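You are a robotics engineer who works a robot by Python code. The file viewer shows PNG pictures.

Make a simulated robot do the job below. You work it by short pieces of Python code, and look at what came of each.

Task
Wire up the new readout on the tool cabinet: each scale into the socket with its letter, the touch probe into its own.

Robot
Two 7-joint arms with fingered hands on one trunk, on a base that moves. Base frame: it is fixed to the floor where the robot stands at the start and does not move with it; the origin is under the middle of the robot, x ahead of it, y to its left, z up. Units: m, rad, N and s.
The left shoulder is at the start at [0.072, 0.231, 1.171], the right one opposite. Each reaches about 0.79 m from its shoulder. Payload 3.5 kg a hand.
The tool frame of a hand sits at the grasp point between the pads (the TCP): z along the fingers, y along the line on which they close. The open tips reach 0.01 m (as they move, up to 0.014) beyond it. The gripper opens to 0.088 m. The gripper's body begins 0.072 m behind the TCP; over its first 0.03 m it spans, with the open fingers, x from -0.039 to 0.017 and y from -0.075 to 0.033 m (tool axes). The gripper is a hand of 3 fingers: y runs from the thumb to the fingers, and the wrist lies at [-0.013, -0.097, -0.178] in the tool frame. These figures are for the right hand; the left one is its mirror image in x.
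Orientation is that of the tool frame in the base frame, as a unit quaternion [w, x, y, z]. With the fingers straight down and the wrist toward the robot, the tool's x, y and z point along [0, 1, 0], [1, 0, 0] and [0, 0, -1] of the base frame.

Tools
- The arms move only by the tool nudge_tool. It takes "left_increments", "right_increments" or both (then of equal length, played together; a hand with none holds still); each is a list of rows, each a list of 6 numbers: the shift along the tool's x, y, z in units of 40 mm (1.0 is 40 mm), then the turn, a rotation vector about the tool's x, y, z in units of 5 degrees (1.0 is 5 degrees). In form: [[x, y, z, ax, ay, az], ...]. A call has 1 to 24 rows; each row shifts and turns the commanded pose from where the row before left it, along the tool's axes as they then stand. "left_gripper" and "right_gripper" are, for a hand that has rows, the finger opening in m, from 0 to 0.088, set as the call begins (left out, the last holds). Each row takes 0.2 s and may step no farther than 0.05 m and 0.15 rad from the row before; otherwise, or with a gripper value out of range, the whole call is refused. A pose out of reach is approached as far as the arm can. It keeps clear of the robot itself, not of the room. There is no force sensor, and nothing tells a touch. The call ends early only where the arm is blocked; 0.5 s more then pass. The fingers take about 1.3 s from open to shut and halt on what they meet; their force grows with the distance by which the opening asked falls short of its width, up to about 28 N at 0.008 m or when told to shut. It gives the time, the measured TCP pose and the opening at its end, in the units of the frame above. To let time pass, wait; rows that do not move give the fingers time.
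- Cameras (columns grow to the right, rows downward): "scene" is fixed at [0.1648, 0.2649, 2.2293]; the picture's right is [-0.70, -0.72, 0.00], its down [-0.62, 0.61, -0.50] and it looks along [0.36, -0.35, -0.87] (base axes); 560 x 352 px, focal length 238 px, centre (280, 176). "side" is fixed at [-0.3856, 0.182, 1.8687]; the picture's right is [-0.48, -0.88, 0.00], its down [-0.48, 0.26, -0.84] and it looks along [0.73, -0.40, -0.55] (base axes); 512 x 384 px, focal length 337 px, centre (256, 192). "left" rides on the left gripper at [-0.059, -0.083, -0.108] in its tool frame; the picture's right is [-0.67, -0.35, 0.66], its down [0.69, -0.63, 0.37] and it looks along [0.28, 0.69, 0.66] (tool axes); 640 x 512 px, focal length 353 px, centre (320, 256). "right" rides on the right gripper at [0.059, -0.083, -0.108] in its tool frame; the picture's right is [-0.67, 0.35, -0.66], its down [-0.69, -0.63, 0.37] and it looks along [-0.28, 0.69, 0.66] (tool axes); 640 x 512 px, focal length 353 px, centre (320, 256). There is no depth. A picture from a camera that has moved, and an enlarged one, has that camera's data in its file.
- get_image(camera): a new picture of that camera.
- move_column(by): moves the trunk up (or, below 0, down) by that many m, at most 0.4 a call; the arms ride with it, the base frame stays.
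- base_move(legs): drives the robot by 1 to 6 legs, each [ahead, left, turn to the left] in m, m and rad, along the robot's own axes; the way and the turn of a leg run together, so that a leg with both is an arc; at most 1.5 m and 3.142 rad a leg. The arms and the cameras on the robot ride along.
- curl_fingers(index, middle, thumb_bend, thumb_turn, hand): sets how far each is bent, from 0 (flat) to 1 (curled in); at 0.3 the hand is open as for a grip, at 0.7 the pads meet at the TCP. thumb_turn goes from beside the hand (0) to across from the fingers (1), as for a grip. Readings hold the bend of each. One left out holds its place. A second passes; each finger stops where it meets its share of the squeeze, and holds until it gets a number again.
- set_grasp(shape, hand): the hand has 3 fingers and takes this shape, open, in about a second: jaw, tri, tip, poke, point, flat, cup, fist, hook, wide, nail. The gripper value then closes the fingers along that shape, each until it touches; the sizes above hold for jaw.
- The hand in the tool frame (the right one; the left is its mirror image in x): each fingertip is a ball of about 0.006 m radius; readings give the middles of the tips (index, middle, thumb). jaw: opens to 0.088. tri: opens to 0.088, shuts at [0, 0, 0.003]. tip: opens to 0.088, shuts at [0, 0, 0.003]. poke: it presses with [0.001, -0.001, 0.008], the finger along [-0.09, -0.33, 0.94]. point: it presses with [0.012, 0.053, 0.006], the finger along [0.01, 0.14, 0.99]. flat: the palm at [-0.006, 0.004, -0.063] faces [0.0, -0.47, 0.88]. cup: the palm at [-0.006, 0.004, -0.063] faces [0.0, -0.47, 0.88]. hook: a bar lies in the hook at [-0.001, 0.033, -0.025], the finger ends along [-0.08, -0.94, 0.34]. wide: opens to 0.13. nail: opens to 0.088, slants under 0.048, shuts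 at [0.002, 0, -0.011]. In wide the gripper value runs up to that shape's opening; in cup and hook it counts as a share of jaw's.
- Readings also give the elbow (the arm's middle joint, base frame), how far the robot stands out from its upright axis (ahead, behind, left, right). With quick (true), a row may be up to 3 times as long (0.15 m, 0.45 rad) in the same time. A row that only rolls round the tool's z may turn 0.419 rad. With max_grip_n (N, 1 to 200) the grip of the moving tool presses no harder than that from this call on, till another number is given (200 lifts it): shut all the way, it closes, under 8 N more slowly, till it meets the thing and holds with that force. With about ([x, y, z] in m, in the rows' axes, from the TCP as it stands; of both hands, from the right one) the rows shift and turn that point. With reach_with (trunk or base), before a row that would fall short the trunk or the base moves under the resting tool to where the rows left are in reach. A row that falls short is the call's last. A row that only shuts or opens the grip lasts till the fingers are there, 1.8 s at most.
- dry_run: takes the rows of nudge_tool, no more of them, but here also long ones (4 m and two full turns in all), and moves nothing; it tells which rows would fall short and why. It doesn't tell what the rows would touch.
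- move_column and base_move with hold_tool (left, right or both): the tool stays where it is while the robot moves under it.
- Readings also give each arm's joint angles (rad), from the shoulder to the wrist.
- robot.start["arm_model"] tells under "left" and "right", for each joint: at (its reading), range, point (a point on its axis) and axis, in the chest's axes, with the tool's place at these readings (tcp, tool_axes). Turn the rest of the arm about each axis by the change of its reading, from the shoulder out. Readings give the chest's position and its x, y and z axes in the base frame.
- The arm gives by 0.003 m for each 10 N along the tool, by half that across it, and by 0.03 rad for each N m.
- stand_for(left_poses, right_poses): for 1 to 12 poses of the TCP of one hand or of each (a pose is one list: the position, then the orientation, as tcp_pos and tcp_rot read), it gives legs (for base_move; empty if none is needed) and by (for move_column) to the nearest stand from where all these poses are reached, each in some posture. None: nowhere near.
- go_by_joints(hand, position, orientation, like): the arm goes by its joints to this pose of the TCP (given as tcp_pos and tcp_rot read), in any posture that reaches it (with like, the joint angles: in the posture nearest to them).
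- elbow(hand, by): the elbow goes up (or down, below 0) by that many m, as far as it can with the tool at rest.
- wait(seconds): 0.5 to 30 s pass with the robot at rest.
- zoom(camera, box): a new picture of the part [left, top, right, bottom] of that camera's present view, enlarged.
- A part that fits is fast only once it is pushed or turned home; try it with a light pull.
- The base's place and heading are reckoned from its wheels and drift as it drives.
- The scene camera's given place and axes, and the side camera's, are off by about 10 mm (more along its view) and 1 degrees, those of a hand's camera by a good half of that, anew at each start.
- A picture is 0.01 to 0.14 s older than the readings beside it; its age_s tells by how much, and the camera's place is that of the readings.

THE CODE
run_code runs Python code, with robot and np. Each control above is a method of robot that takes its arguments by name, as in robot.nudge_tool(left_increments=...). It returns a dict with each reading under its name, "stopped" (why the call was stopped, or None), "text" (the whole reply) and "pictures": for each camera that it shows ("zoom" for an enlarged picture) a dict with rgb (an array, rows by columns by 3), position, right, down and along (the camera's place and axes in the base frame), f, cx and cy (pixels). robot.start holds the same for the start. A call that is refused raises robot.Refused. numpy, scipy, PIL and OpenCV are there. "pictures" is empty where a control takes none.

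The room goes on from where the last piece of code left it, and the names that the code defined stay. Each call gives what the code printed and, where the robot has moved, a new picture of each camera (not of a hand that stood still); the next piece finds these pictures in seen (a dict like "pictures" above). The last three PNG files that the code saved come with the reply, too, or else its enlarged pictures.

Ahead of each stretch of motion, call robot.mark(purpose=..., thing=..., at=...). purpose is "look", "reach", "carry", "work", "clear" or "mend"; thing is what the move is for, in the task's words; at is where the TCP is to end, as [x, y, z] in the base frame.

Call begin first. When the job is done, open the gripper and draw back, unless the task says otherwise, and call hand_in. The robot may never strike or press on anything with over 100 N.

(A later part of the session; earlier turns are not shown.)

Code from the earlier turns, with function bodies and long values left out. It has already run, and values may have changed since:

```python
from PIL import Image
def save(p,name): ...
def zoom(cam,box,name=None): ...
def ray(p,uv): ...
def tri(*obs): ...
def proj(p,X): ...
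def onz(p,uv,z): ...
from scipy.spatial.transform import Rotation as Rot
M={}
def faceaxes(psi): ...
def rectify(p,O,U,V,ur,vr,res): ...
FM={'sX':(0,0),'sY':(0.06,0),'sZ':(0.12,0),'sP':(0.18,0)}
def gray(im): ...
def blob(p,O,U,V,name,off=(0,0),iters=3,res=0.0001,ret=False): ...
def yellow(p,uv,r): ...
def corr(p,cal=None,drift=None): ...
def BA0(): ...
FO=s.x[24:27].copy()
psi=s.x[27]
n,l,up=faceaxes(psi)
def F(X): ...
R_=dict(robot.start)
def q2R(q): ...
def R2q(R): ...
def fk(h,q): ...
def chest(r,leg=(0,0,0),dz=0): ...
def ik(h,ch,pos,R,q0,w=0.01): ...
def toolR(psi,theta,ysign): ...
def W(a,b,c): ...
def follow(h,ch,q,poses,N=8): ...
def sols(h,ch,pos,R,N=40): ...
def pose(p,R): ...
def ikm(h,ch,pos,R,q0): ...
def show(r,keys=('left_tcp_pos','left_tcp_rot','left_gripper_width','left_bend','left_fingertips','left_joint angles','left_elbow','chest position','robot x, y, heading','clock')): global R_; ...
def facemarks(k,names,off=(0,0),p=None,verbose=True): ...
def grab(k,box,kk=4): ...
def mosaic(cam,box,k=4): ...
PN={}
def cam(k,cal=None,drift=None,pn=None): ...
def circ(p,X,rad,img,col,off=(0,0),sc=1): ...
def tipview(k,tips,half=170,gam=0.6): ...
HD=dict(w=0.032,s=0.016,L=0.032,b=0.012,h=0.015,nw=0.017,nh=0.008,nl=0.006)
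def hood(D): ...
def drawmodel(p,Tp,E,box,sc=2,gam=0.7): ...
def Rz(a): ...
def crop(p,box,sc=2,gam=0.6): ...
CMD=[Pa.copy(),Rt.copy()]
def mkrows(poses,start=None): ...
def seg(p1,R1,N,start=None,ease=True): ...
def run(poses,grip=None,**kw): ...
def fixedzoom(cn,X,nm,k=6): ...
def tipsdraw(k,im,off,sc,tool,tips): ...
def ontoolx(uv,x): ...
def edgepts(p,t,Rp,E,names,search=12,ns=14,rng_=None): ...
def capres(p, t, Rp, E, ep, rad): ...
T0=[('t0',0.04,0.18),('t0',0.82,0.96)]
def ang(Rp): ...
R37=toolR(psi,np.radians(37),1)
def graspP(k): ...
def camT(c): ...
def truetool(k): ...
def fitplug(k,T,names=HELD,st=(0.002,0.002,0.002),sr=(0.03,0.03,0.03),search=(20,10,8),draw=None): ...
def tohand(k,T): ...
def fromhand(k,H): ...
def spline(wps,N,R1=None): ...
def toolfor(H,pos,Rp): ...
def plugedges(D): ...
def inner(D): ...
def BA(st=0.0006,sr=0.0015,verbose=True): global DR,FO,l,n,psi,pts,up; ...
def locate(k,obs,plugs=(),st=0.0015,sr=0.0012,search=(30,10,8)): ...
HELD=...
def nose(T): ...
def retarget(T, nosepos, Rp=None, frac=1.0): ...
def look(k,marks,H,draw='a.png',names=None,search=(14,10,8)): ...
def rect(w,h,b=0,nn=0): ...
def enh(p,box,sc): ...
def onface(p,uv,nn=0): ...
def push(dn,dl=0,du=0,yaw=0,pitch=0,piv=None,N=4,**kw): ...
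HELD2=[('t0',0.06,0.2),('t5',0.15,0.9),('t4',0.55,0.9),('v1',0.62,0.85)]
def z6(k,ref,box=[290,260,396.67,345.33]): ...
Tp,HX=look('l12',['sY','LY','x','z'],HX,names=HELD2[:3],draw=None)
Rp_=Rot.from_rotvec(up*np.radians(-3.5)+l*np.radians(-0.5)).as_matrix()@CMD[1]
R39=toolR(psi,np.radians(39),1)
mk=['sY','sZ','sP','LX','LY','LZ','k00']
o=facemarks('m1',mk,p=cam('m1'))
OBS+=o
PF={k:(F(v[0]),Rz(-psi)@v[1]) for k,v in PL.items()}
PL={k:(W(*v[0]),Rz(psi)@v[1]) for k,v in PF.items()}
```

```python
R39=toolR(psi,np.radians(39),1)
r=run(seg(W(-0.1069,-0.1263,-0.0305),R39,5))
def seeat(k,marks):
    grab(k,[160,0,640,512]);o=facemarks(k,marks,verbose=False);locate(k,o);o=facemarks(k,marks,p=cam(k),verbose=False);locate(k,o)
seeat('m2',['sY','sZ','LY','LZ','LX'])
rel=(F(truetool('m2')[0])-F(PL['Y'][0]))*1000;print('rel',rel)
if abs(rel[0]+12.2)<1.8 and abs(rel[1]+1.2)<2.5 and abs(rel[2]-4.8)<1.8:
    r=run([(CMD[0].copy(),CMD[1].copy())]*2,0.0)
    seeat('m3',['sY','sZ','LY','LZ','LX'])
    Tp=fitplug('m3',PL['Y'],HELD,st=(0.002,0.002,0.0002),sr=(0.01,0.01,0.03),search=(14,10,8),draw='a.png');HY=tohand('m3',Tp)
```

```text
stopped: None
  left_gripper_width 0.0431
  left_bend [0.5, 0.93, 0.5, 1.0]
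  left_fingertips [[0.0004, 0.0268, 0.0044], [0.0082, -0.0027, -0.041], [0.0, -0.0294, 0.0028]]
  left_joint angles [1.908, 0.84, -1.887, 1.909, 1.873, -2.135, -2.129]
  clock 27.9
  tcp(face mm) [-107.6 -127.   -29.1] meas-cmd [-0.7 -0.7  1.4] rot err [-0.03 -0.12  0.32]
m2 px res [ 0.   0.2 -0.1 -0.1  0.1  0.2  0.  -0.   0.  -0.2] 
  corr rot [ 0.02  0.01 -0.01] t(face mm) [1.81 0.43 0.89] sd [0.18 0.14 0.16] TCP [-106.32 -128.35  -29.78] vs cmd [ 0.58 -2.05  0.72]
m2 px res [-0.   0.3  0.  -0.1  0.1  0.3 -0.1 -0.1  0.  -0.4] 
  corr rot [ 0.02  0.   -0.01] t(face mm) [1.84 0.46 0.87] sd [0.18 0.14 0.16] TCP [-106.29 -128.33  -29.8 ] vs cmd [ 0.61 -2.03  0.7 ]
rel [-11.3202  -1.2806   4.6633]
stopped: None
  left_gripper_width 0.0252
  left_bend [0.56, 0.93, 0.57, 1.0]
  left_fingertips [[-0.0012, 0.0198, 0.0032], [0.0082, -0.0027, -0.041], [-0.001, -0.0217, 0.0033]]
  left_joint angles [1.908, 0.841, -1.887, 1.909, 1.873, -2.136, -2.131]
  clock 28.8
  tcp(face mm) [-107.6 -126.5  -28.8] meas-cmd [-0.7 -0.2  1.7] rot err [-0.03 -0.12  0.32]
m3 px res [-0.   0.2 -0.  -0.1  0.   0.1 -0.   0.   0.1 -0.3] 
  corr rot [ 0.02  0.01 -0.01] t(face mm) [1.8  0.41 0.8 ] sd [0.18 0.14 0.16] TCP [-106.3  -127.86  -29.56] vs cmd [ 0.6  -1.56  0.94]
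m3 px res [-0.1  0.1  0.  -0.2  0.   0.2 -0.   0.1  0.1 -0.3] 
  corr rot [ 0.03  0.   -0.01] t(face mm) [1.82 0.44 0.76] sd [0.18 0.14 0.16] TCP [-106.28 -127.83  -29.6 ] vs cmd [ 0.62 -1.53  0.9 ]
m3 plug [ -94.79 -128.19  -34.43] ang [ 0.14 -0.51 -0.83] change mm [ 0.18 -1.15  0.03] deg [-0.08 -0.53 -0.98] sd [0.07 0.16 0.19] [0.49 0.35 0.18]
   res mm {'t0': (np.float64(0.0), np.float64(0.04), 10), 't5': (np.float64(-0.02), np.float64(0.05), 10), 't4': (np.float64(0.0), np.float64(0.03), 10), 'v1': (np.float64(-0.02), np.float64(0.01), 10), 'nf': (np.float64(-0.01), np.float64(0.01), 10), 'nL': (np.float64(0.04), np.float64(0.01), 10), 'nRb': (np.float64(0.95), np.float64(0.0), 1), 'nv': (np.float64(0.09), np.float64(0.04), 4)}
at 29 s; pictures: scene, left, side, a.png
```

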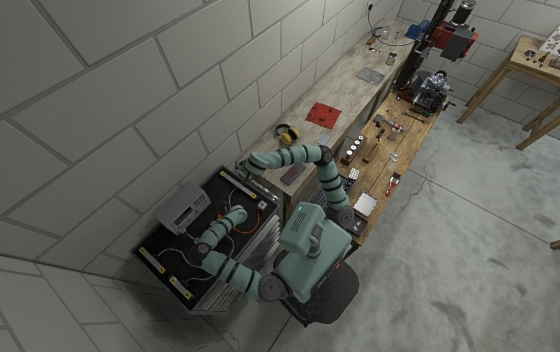

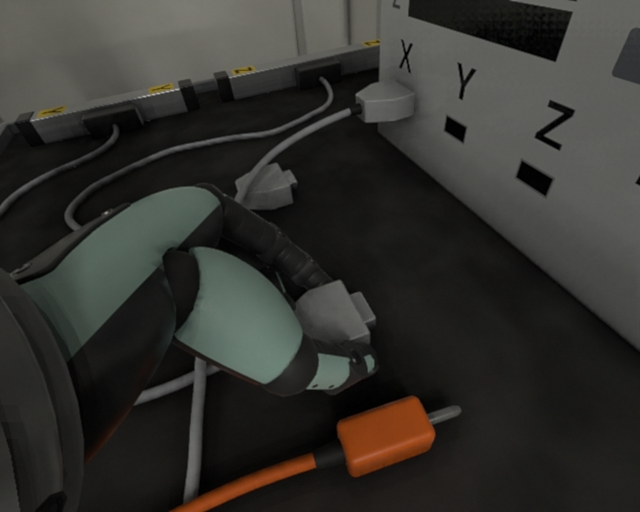

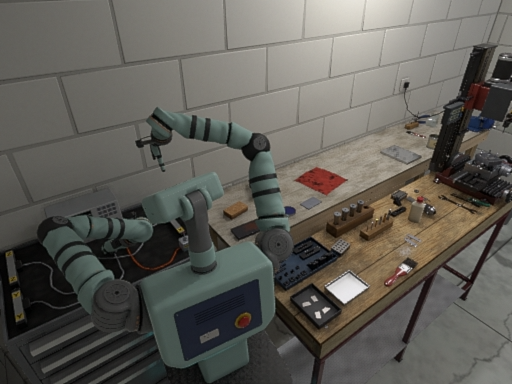

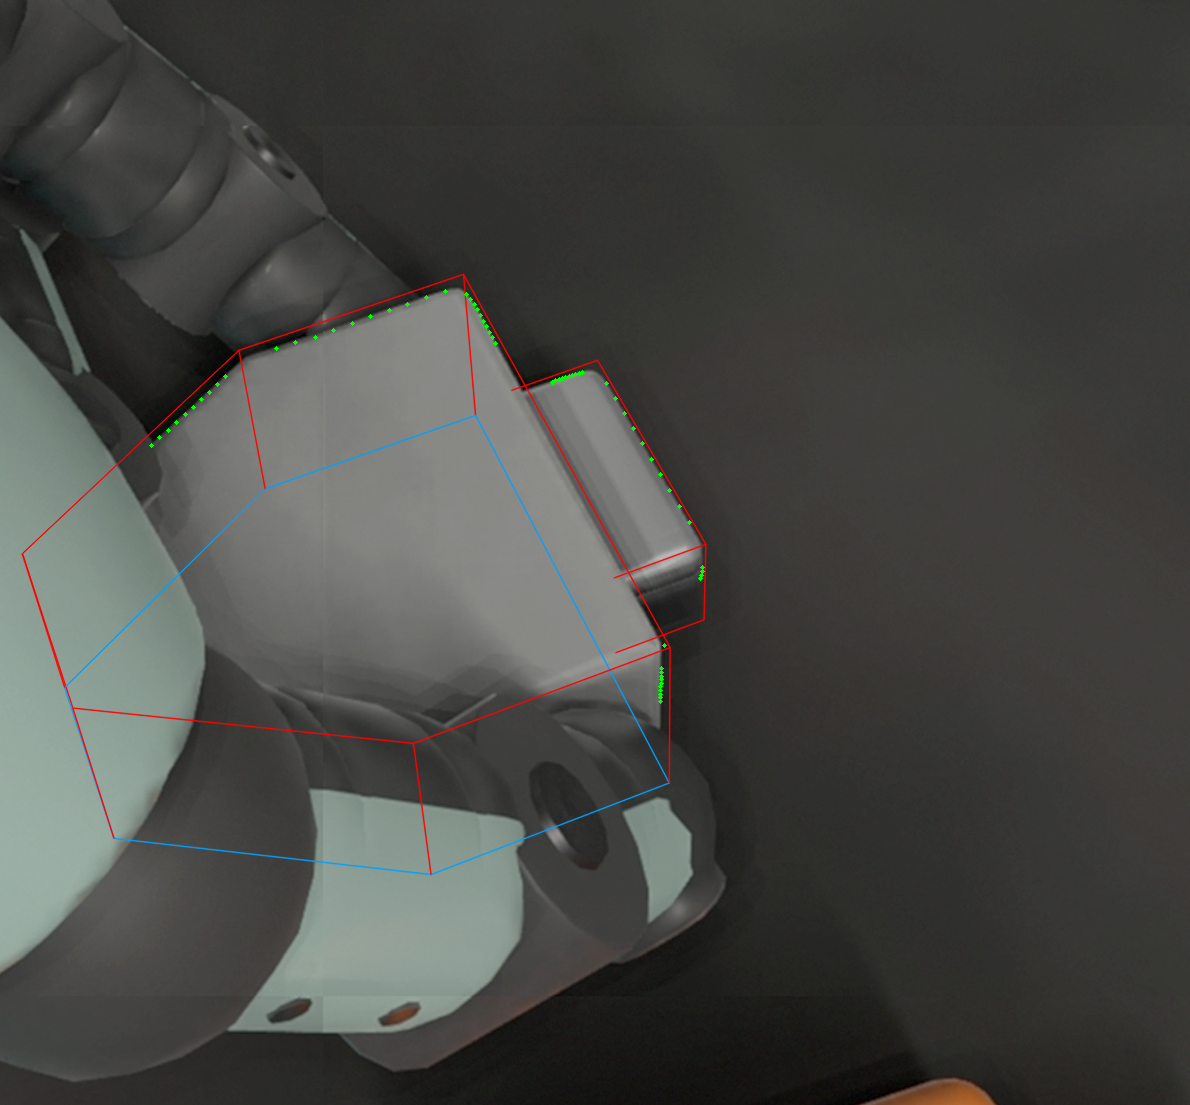

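```python
SOCK={'X':0.0,'Y':-FM['sY'][0],'Z':-FM['sZ'][0],'P':-FM['sP'][0]}
Rplug=Rz(psi)@Rot.from_rotvec([0,np.radians(1.5),0]).as_matrix()
Pt,Rg=toolfor(HY,W(-0.0145,SOCK['Y']+0.0006,0),Rplug)
robot.mark(purpose='carry',thing="Y scale's plug to socket Y",at=[float(v) for v in Pt+n*0.0145])
r=run(spline([W(-0.096,-0.123,-0.021),W(-0.06,-0.088,-0.005),Pt],11,Rg))
seeat('m4',['sY','sZ','LY','LZ','x','y','z'])
def fit2(k,H,names=HELD,draw='a.png',search=(22,12,8)):
    T0_=fromhand(k,H)
    T=fitplug(k,T0_,names,st=(0.002,0.002,0.002),sr=(0.03,0.06,0.06),search=search);print('  free NOSE',(F(nose(T))*1000).round(2))
    return T
Tp=fit2('m4',HY)
Tp=fitplug('m4',Tp,HELD,search=(8,),draw='a.png')
fixedzoom('side',W(-0.05,-0.06,-0.02),'si_m4');Image.fromarray(crop(M['si_m4'],(0,0,512,384),2,0.8)).save('b.png')
```

```text
stopped: None
  left_gripper_width 0.0259
  left_bend [0.59, 1.0, 0.57, 1.0]
  left_fingertips [[-0.0008, 0.0178, 0.0024], [0.007, -0.0023, -0.0488], [-0.0004, -0.022, 0.0017]]
  left_joint angles [1.822, 1.002, -1.754, 1.662, 1.707, -2.011, -2.602]
  clock 31.4
  tcp(face mm) [-25.1 -58.5   5.6] meas-cmd [ 0.7 -1.3  0.4] rot err [ 0.02  0.04 -0.21]
m4 px res [ 0.1  0.4  0.1 -0.  -0.2 -0.2 -0.1 -0.   0.2 -0.1  0.2  0.4 -0.2 -0.4] 
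  corr rot [-0.01  0.03 -0.02] t(face mm) [0.58 0.9  0.31] sd [0.03 0.04 0.07] TCP [-25.12 -59.16   5.22] vs cmd [ 0.7  -1.91 -0.01]
m4 px res [ 0.   0.2  0.   0.  -0.3 -0.4  0.   0.1  0.2  0.   0.1  0.3 -0.2 -0.4] 
  corr rot [-0.02  0.03 -0.03] t(face mm) [0.57 0.9  0.3 ] sd [0.03 0.04 0.07] TCP [-25.12 -59.16   5.22] vs cmd [ 0.7  -1.91 -0.02]
m4 plug [-14.25 -60.31   1.34] ang [-0.08 -1.97 -0.61] change mm [-0.47 -0.9   1.38] deg [-0.13 -3.65 -0.41] sd [0.09 0.23 0.33] [0.81 0.41 0.19]
   res mm {'t0': (np.float64(-0.0), np.float64(0.06), 10), 't5': (np.float64(-0.01), np.float64(0.05), 7), 't4': (np.float64(0.0), np.float64(0.03), 10), 'v1': (np.float64(-0.01), np.float64(0.02), 10), 'nf': (np.float64(-0.01), np.float64(0.01), 10), 'nL': (np.float64(0.02), np.float64(0.01), 10), 'nRb': (np.float64(0.01), np.float64(0.0), 10), 'nv': (np.float64(0.01), np.float64(0.02), 10)}
  free NOSE [ -7.98 -60.37   1.55]
m4 plug [-14.27 -60.35   1.41] ang [-0.15 -2.04 -0.64] change mm [-0.01 -0.05  0.07] deg [-0.07 -0.07 -0.02] sd [0.07 0.23 0.33] [0.81 0.4  0.18]
   res mm {'t0': (np.float64(0.0), np.float64(0.06), 10), 't5': (np.float64(-0.01), np.float64(0.04), 7), 't4': (np.float64(-0.0), np.float64(0.03), 10), 'v1': (np.float64(-0.0), np.float64(0.02), 10), 'nf': (np.float64(-0.01), np.float64(0.01), 10), 'nL': (np.float64(0.01), np.float64(0.01), 10), 'nRb': (np.float64(0.01), np.float64(0.0), 10), 'nv': (np.float64(0.0), np.float64(0.02), 10)}
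at 32 s; pictures: scene, left, side, a.png, b.png
```

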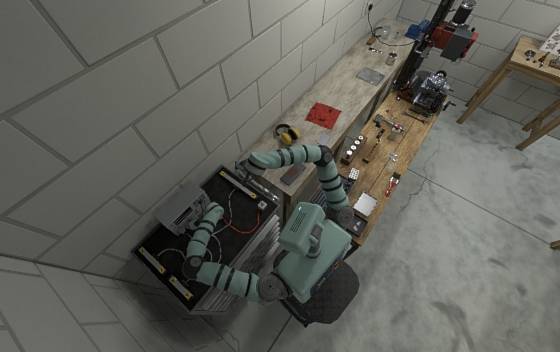

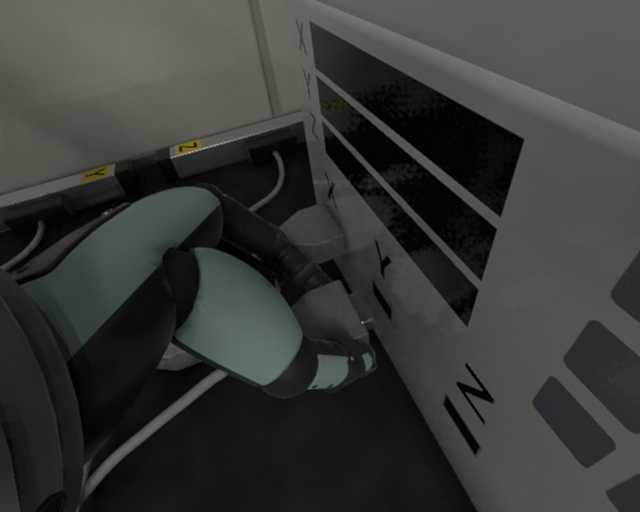

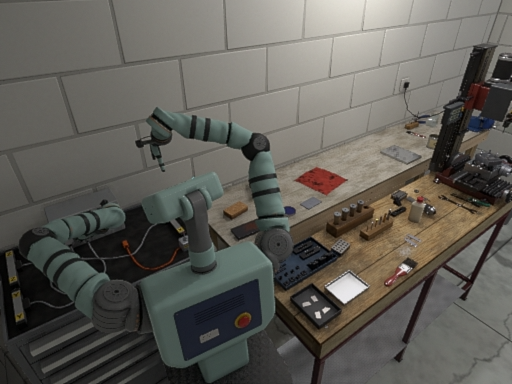

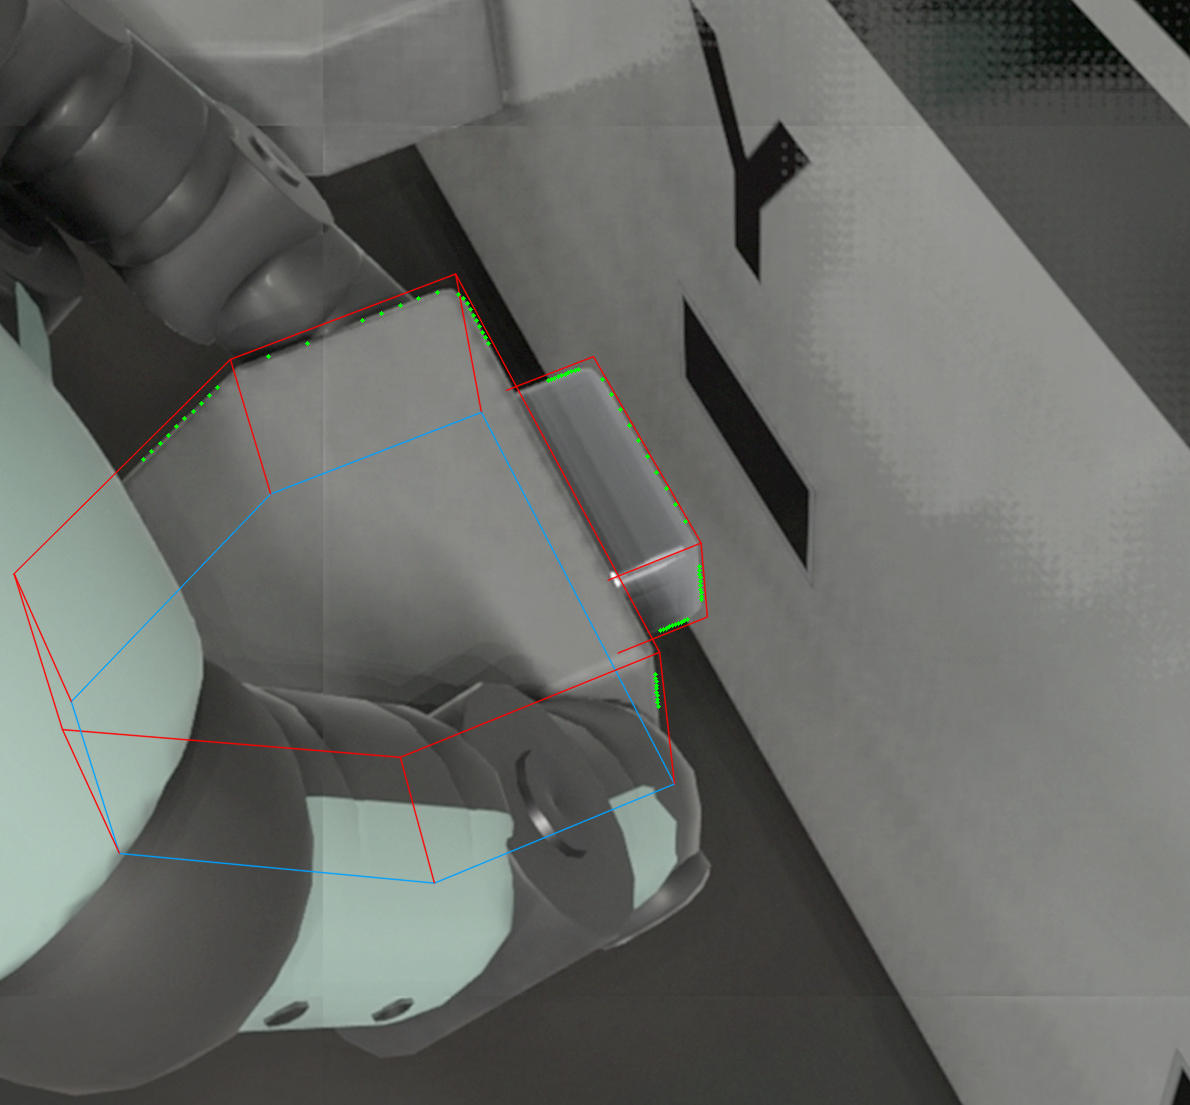

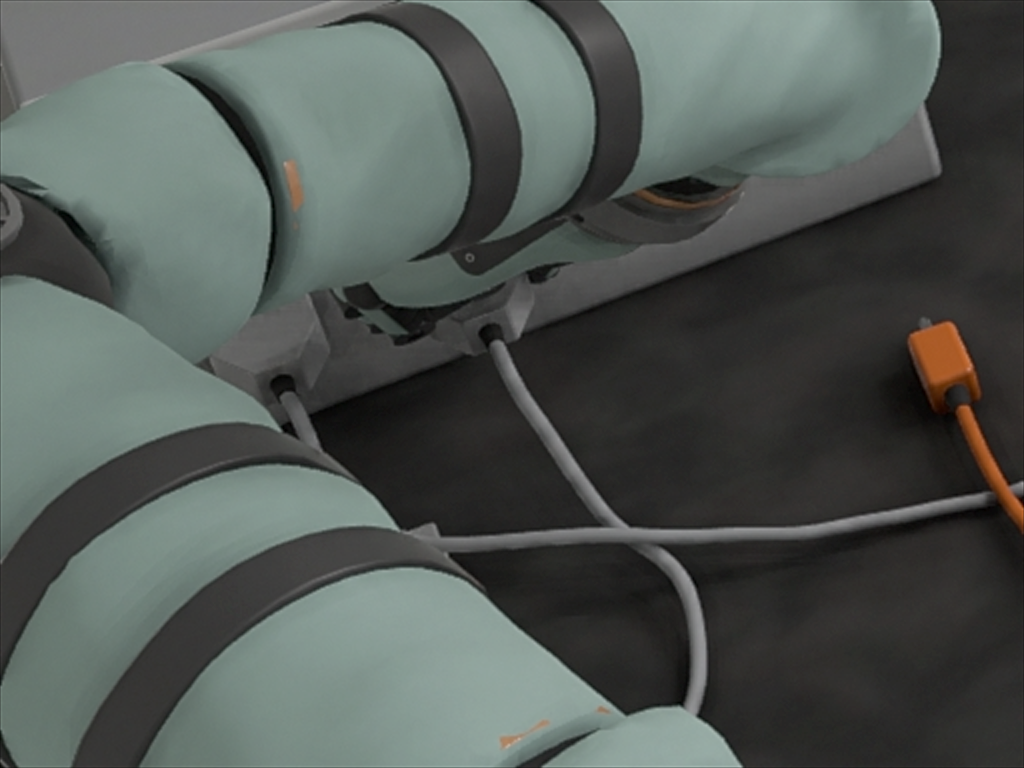

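```python
HY=tohand('m4',Tp)
P1,R1=retarget(Tp,W(-0.0022,SOCK['Y']-0.0004,0.0009),frac=0.85)
r=run(seg(P1,R1,4))
seeat('m5',['sZ','LZ','x','y','z'])
HELD4=[('t0',0.05,0.2),('t5',0.15,0.9),('t4',0.55,0.9),('v1',0.62,0.85),('nL',0.35,0.7),('nRb',0.4,0.75)]
Tp=fitplug('m5',fromhand('m5',HY),HELD4,st=(0.002,0.0004,0.0004),search=(14,10,8),draw='a.png');print('NOSE',(F(nose(Tp))-[0,SOCK['Y'],0])*1000)
```

```text
stopped: None
  left_gripper_width 0.0266
  left_bend [0.59, 1.0, 0.55, 1.0]
  left_fingertips [[-0.0008, 0.0178, 0.0024], [0.007, -0.0023, -0.0488], [-0.0013, -0.0212, 0.0021]]
  left_joint angles [1.817, 0.988, -1.745, 1.613, 1.728, -2.011, -2.648]
  clock 32.6
  tcp(face mm) [-19.3 -56.    4.3] meas-cmd [ 0.7 -0.6 -0.7] rot err [ 0.08  0.12 -0.36]
m5 px res [  0.2   0.1  -0.1   0.1   0.5   0.7   0.3   0.1 -20.8 -79.1] 
  corr rot [ 0.02  0.04 -0.  ] t(face mm) [-0.08 -0.63  0.52] sd [0.05 0.05 0.07] TCP [-19.68 -57.02   5.06] vs cmd [ 0.25 -1.56  0.01]
m5 px res [  0.2  -0.1  -0.1   0.2   0.5   0.7   0.3   0.1  -4.9 -20.7] 
  corr rot [ 0.04  0.04 -0.  ] t(face mm) [-0.07 -0.61  0.48] sd [0.05 0.05 0.08] TCP [-19.67 -56.99   5.02] vs cmd [ 0.26 -1.54 -0.02]
m5 plug [ -9.31 -57.89   1.21] ang [ 0.13 -0.31  1.76] change mm [-0.38  0.19  0.32] deg [0.2  0.06 1.9 ] sd [0.06 0.24 0.36] [0.99 0.46 0.21]
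   res mm {'t0': (np.float64(0.02), np.float64(0.14), 10), 't5': (np.float64(0.01), np.float64(0.09), 9), 't4': (np.float64(0.0), np.float64(0.05), 10), 'v1': (np.float64(0.01), np.float64(0.01), 10), 'nL': (np.float64(0.01), np.float64(0.02), 10), 'nRb': (np.float64(0.0), np.float64(0.0), 10)}
NOSE [-3.0402  0.3539  1.2473]
at 33 s; pictures: scene, left, side, a.png
```

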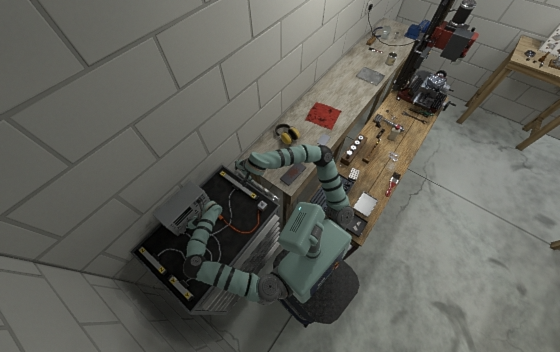

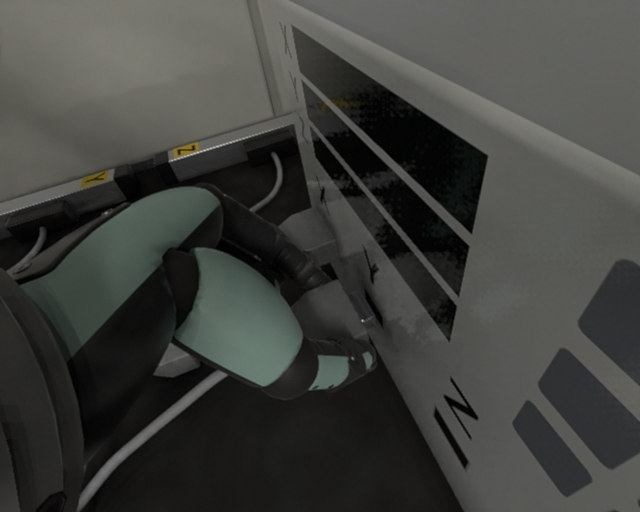

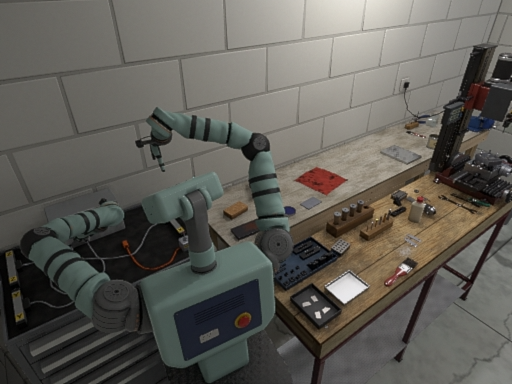

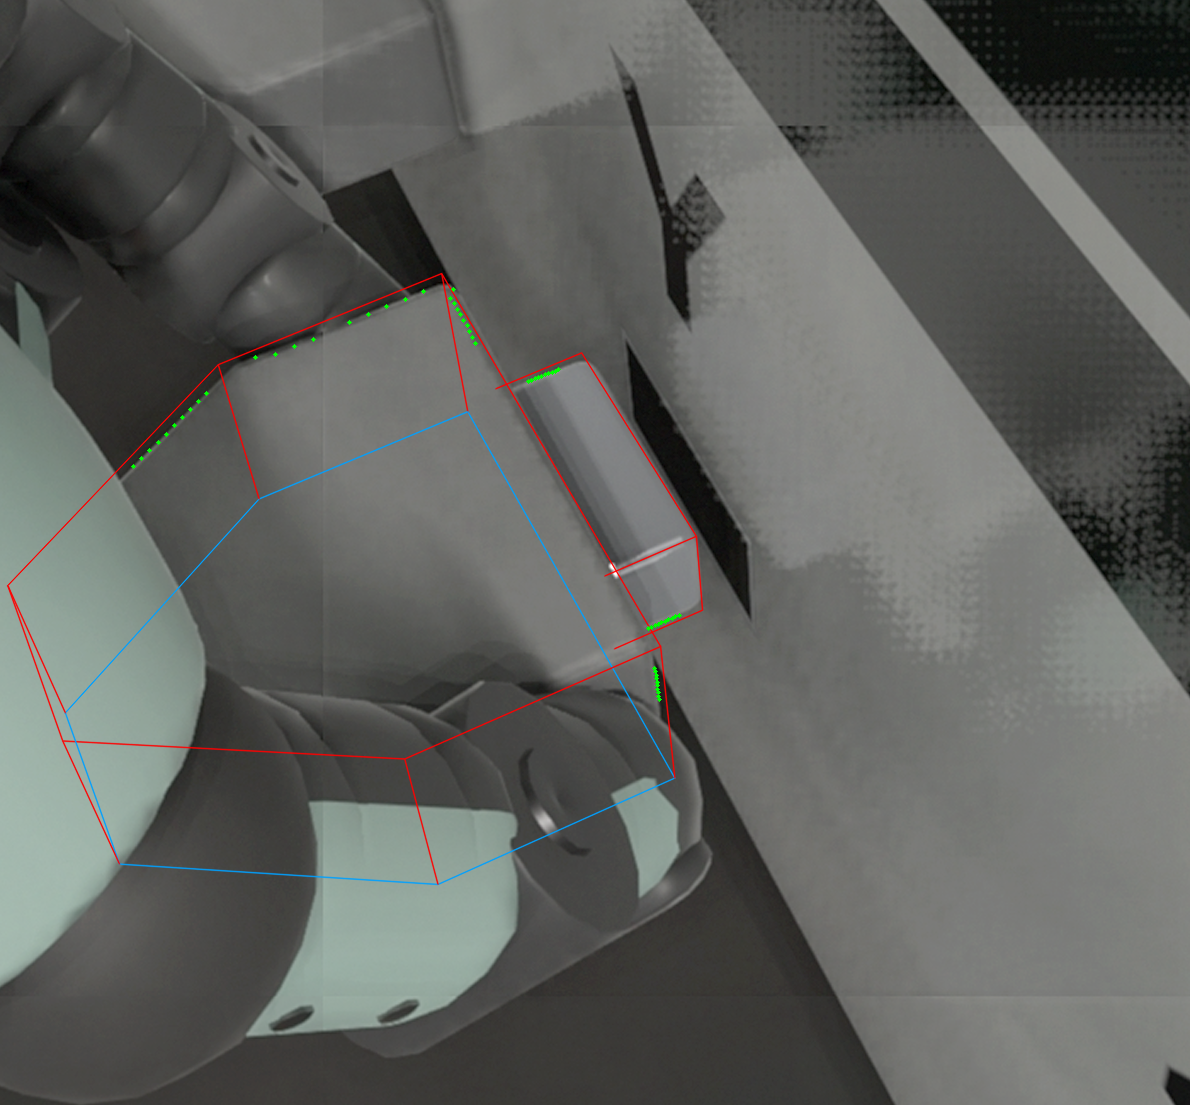

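```python
HY=tohand('m5',Tp)
robot.mark(purpose='work',thing="press Y scale's plug into socket Y",at=[float(v) for v in CMD[0]+n*0.0175])
P1=CMD[0]-l*0.0009-up*0.0003;R1=CMD[1].copy()
r=run([(P1+n*0.0012,R1),(P1+n*0.0027,R1),(P1+n*0.0045-up*0.0002,R1),(P1+n*0.0065-up*0.0005,R1),(P1+n*0.0085-up*0.0009,R1)])
seeat('m6',['sZ','LZ','x','y'])
Tp=fitplug('m6',fromhand('m6',(HY[0]-CMD[1].T@n*0.0012,HY[1])),HELD2+[('nL',0.2,0.4),('nRb',0.25,0.45)],st=(0.002,0.0004,0.0004),search=(14,10,8));print('NOSE',(F(nose(Tp))-[0,SOCK['Y'],0])*1000)
z6('zm6','m6');Image.fromarray(enh(M['zm6'],(0,0,640,512),2)).save('b.png')
```

```text
stopped: None
  left_gripper_width 0.0242
  left_bend [0.59, 1.0, 0.58, 1.0]
  left_fingertips [[0.0003, 0.018, 0.0033], [0.007, -0.0023, -0.0488], [0.0003, -0.0199, 0.0022]]
  left_joint angles [1.806, 0.969, -1.735, 1.569, 1.716, -1.995, -2.679]
  clock 34.5
  tcp(face mm) [-13.2 -57.3   4.7] meas-cmd [-1.8 -1.   0.9] rot err [ 0.04  0.11 -0.25]
m6 px res [-0.  -0.1  0.1  0.1  0.2  0.8 -0.4 -1. ] 
  corr rot [ 0.02 -0.01  0.04] t(face mm) [ 0.44 -0.14 -0.3 ] sd [0.05 0.05 0.08] TCP [-12.83 -58.61   4.63] vs cmd [-1.4  -2.25  0.79]
m6 px res [-0.  -0.1  0.1  0.1  0.2  0.8 -0.4 -1.1] 
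  corr rot [ 0.02 -0.01  0.04] t(face mm) [ 0.44 -0.15 -0.31] sd [0.05 0.05 0.08] TCP [-12.83 -58.62   4.62] vs cmd [-1.4  -2.27  0.78]
m6 plug [ -4.43 -59.18   1.08] ang [ 0.32 -3.51  0.97] change mm [-0.76  0.36  0.26] deg [ 0.25 -3.18 -0.78] sd [0.07 0.27 0.39] [1.08 0.63 0.33]
   res mm {'t0': (np.float64(0.06), np.float64(0.24), 10), 't5': (np.float64(0.02), np.float64(0.11), 9), 't4': (np.float64(-0.02), np.float64(0.04), 8), 'v1': (np.float64(-0.03), np.float64(0.05), 3), 'nL': (np.float64(0.02), np.float64(0.02), 10), 'nRb': (np.float64(0.14), np.float64(0.28), 9)}
NOSE [ 1.823  -1.0248  1.4632]
at 34 s; pictures: scene, left, side, b.png
```

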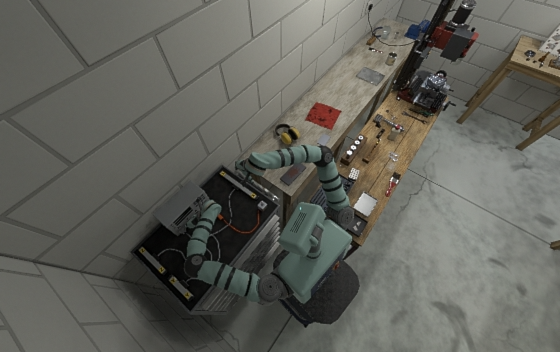

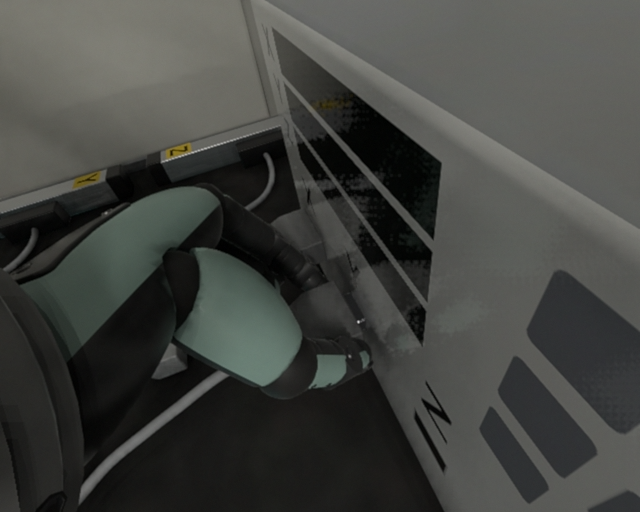

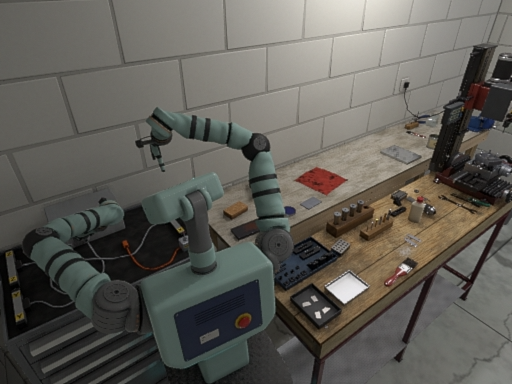

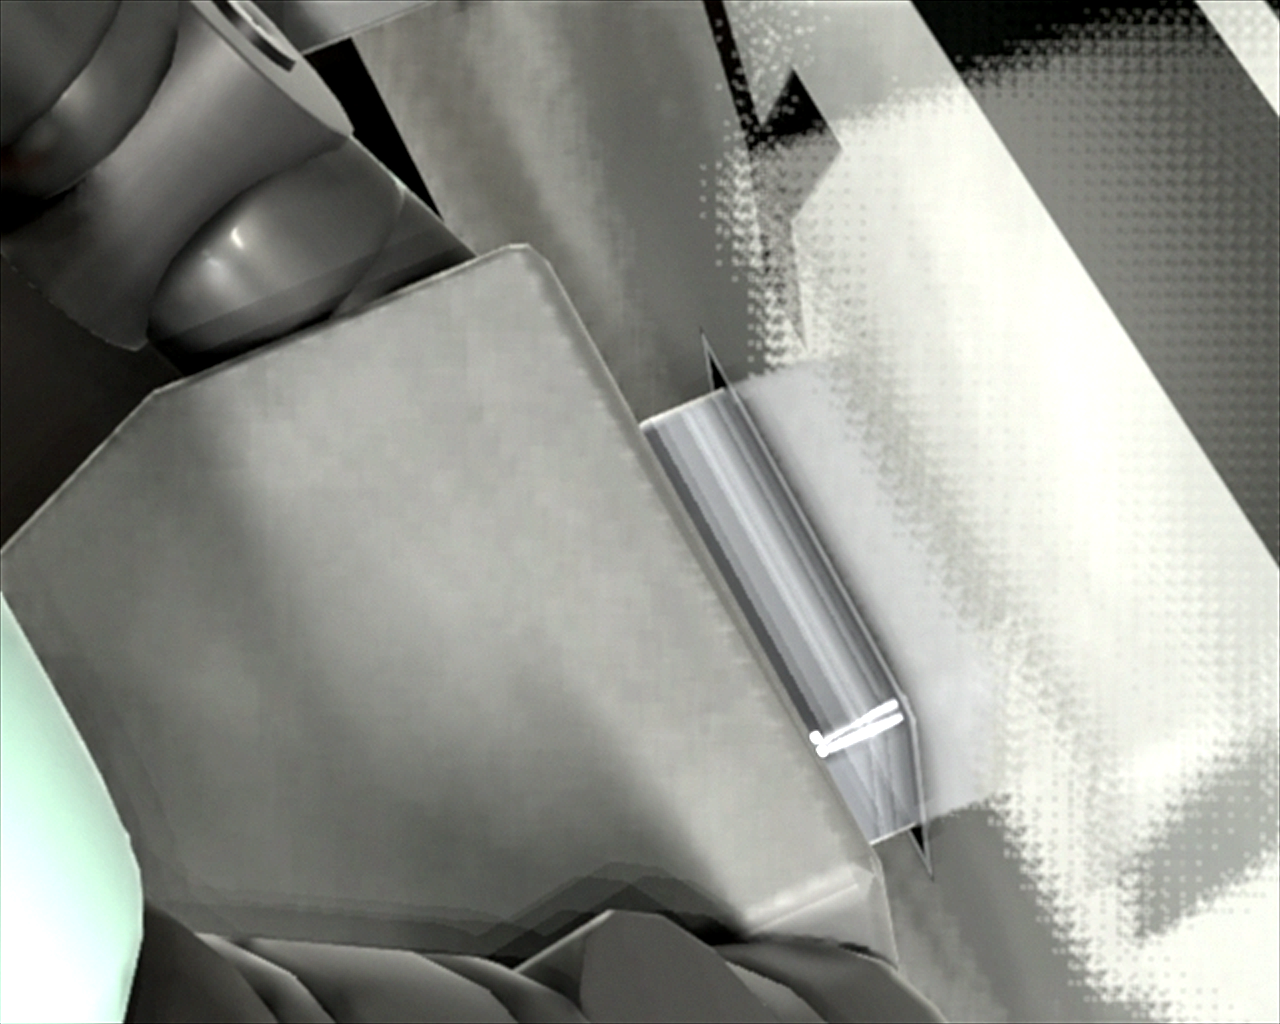

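```python
HY=tohand('m6',Tp);Rpre=CMD[1].copy()
r=push(0.009,0.0002,-0.0009,yaw=1.2,pitch=0.7,piv=W(0,SOCK['Y'],0),N=6)
seeat('m7',['sZ','LZ','x','k00'])
Tq=fitplug('m7',(W(0,SOCK['Y'],0),Rz(psi)),HELD2[1:3],st=(0.002,0.0003,0.0003),search=(14,10,8))
print('camera',F(cam('m7')['position'])*1000)
z6('zm7','m7');Image.fromarray(enh(M['zm7'],(0,0,640,512),2)).save('b.png')
```

```text
stopped: None
  left_gripper_width 0.0229
  left_bend [0.58, 1.0, 0.6, 1.0]
  left_fingertips [[0.0003, 0.018, 0.0033], [0.007, -0.0023, -0.0488], [0.0014, -0.0183, 0.0017]]
  left_joint angles [1.803, 0.939, -1.73, 1.504, 1.735, -2.0, -2.702]
  clock 35.9
  tcp(face mm) [ -8.5 -57.4   6.3] meas-cmd [-6.  -1.   3.2] rot err [-0.05 -0.01 -0.29]
m7 px res [   1.3  158.7   28.9  227.    -0.1   -1.  -126.3   -1.5] 
  corr rot [-6.41 -2.23 -0.16] t(face mm) [ 4.17 10.32  1.47] sd [0.86 1.24 1.61] TCP [ -3.25 -49.14   7.61] vs cmd [-0.83  7.25  4.53]
none k00
m7 px res [-1.9  0.   1.7 -0.  -0.4  0. ] 
  corr rot [23.2   5.7   5.79] t(face mm) [  0.58  44.69 -20.89] sd [0.26 0.04 0.04] TCP [ -6.69 -14.26 -15.8 ] vs cmd [ -4.27  42.14 -18.89]
m7 plug [ -0.   -58.05   0.  ] ang [0. 0. 0.] change mm [0. 0. 0.] deg [0. 0. 0.] sd [2.  0.3 0.3] [1.72 1.72 1.72]
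   res mm {}
camera [  -2.5781 -146.3026   64.1447]
at 36 s; pictures: scene, left, side, b.png
```

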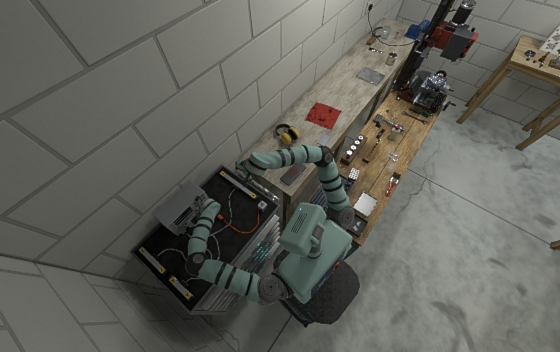

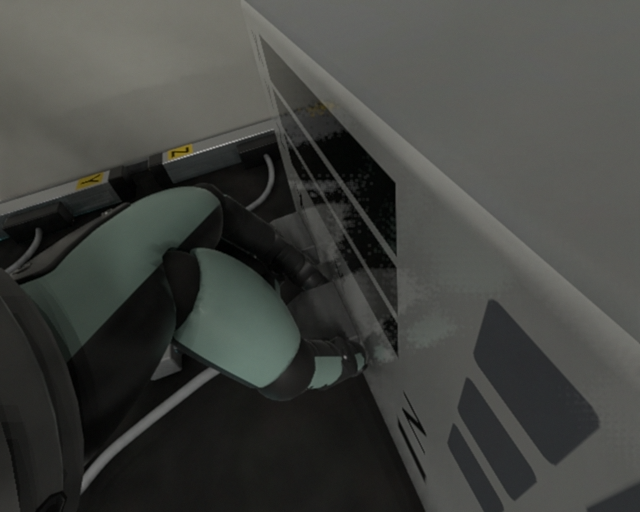

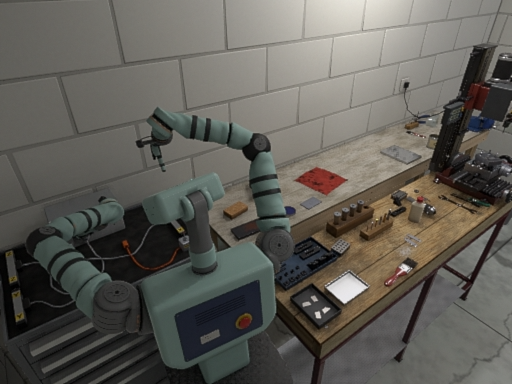

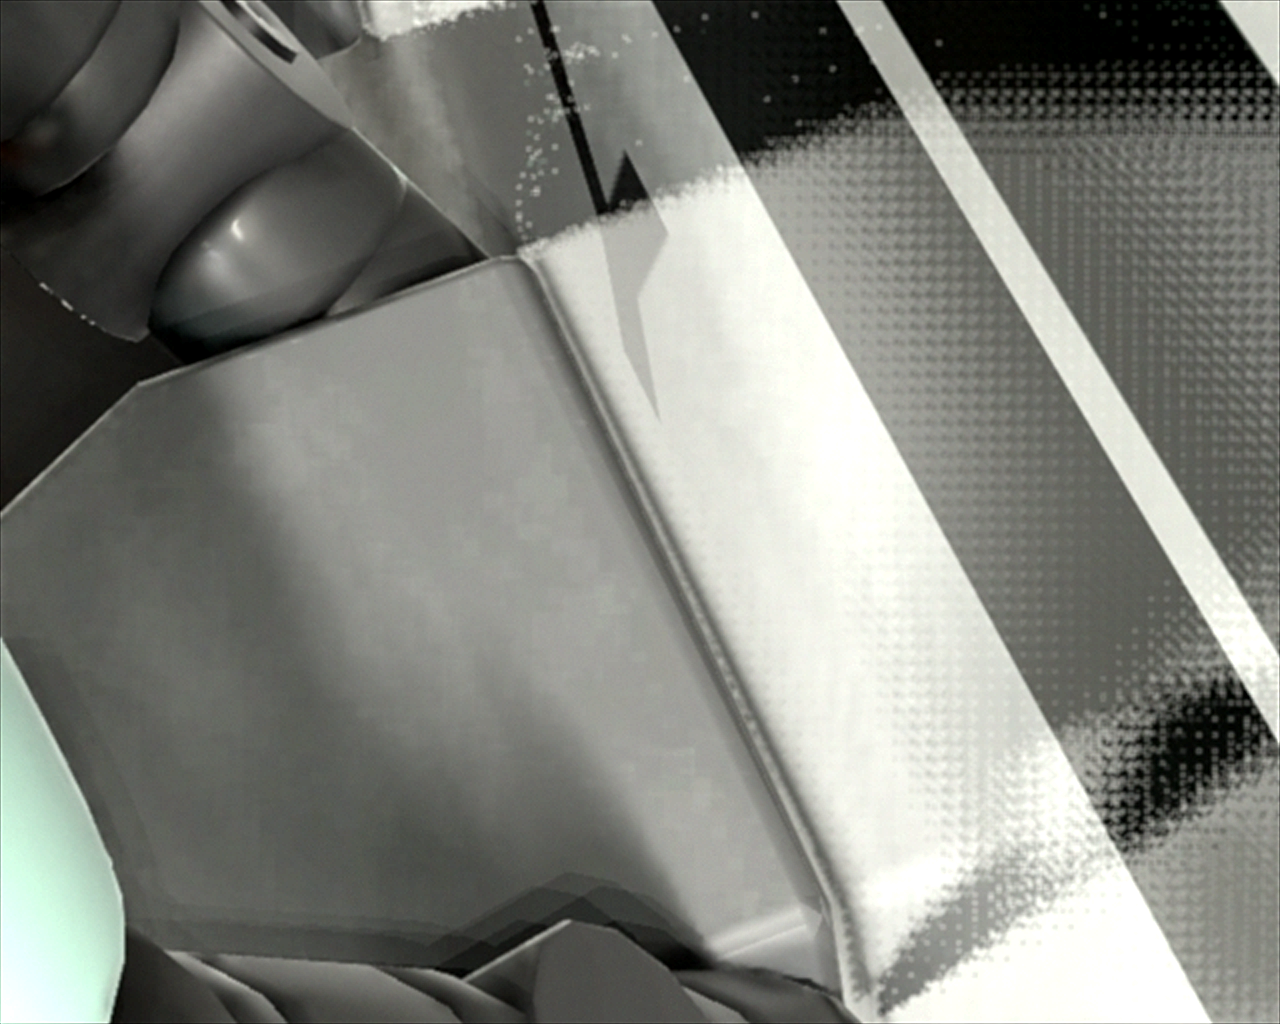

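```python
PN.pop('m7');PN.pop('zm7')
robot.mark(purpose='work',thing="light pull on Y scale's plug",at=[float(v) for v in W(-0.012,-0.0565,0.0053)])
r=run(seg(W(-0.012,-0.0565,0.0053),Rpre,5))
M['zm8']=zoom('left',[290,260,396.67,345.33])|{'cam':'left','stand':1}
Image.fromarray(enh(M['zm8'],(0,0,640,512),1.6)).save('b.png')
```

```text
stopped: None
  left_gripper_width 0.0234
  left_bend [0.59, 1.0, 0.56, 1.0]
  left_fingertips [[-0.0008, 0.0183, 0.0033], [0.007, -0.0023, -0.0488], [-0.0007, -0.0202, 0.0017]]
  left_joint angles [1.806, 0.963, -1.731, 1.559, 1.723, -2.002, -2.676]
  clock 37.0
  tcp(face mm) [-11.6 -57.7   5.2] meas-cmd [ 0.4 -1.2 -0.1] rot err [-0.14  0.21  0.3 ]
at 37 s; pictures: scene, right, side, b.png
```

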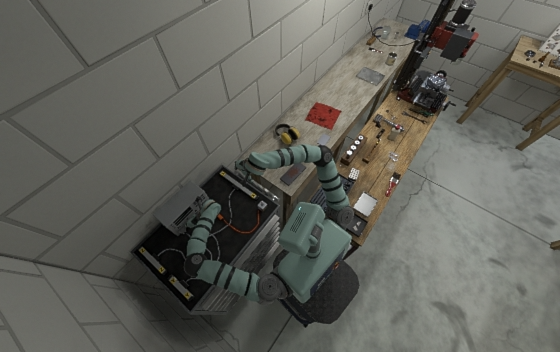

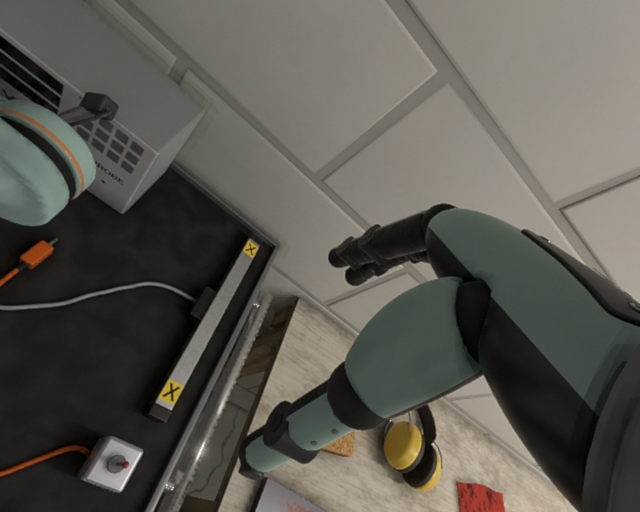

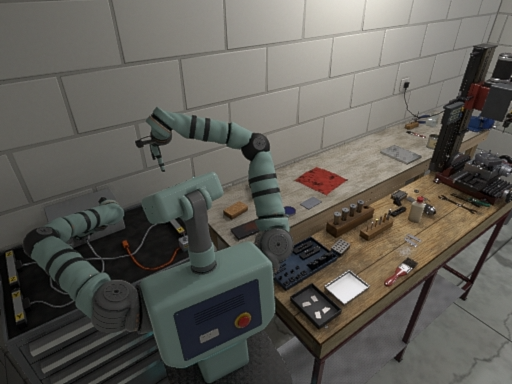

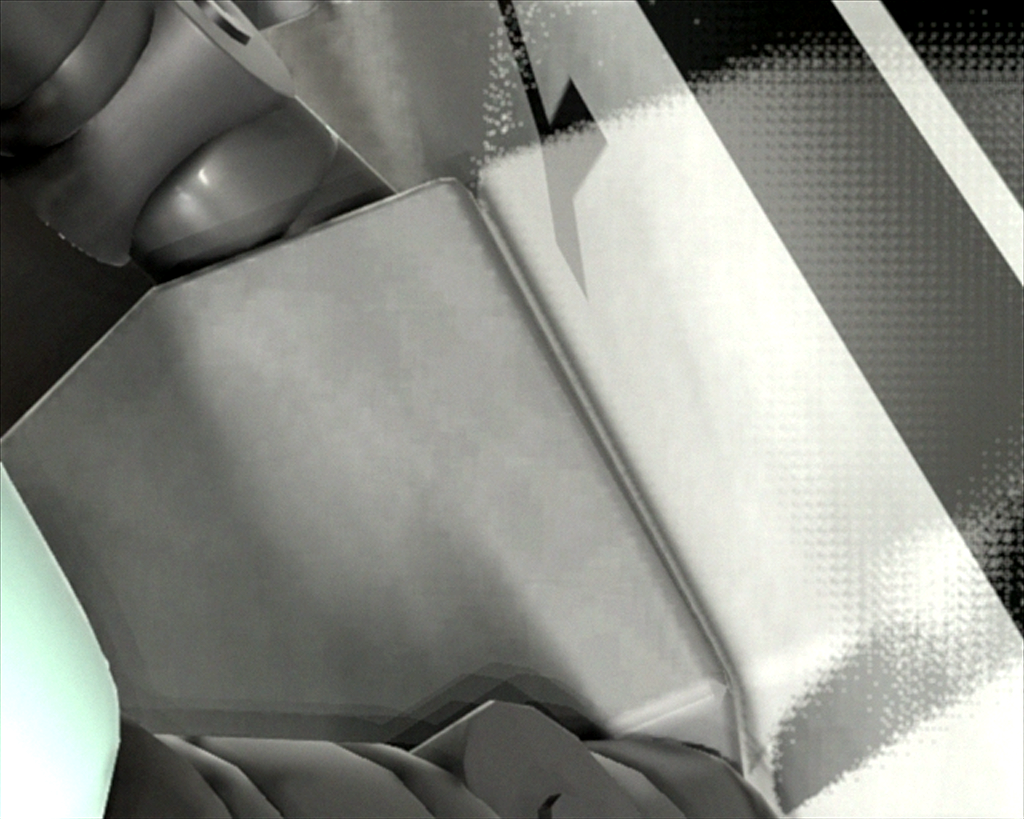

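```python
seeat('m8',['sZ','LZ','x','y'])
lag=(F(truetool('m8')[0])-F(CMD[0]))[0]-0.0005;print('lag',lag)
if lag<0.0012:
    r=push(-0.002,0,0.0002,N=2)
    seeat('m9',['sZ','LZ','x','y'])
    z6('zm9','m9');Image.fromarray(enh(M['zm9'],(0,0,640,512),1.6)).save('b.png')
```

```text
m8 px res [ 0.1 -0.3 -0.   0.3  0.2  0.8 -0.3 -1.3] 
  corr rot [ 0.04 -0.02  0.02] t(face mm) [ 0.34 -0.52  1.53] sd [0.04 0.05 0.09] TCP [-10.24 -58.73   4.58] vs cmd [ 1.76 -2.23 -0.72]
m8 px res [ 0.2 -0.2 -0.1  0.2  0.2  0.9 -0.4 -1.5] 
  corr rot [ 0.03 -0.02  0.02] t(face mm) [ 0.34 -0.54  1.55] sd [0.04 0.05 0.09] TCP [-10.25 -58.76   4.6 ] vs cmd [ 1.75 -2.26 -0.7 ]
lag 0.0012515764996205788
at 37 s; pictures: 398_zoom.png, 399_zoom.png, 400_zoom.png
```

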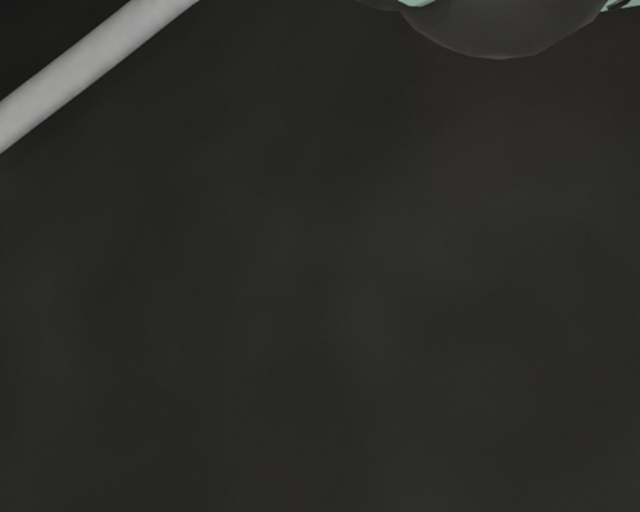

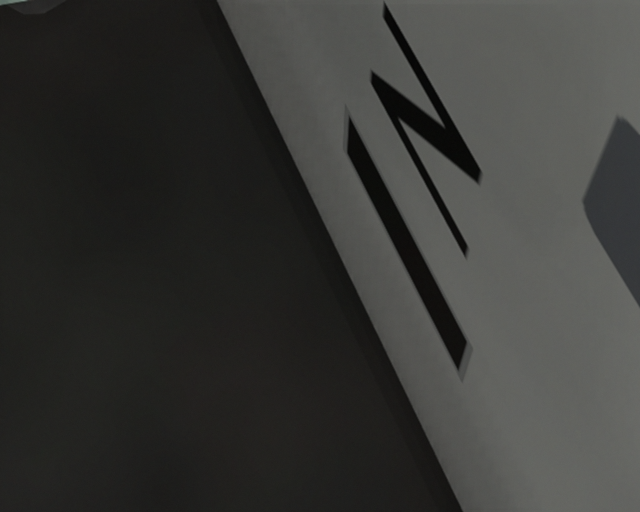

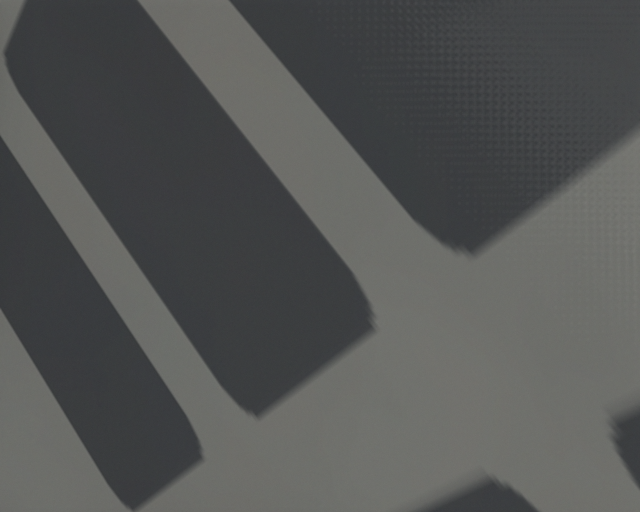

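```python
fixedzoom('side',W(-0.1,-0.04,-0.02),'si_n');fixedzoom('scene',W(-0.1,-0.03,-0.02),'sc_n')
Image.fromarray(np.vstack([crop(M['si_n'],(0,0,512,384),2,0.8),crop(M['sc_n'],(24,0,536,352),2,0.8)])).save('a.png')
Image.fromarray(crop(M['m3'],(200,350,1000,950),1.6,0.7)).save('b.png')
Image.fromarray(crop(M['l13'],(0,1400,480,2048),1.6,0.7)).save('c.png')
```

```text
at 37 s; pictures: a.png, b.png, c.png
```

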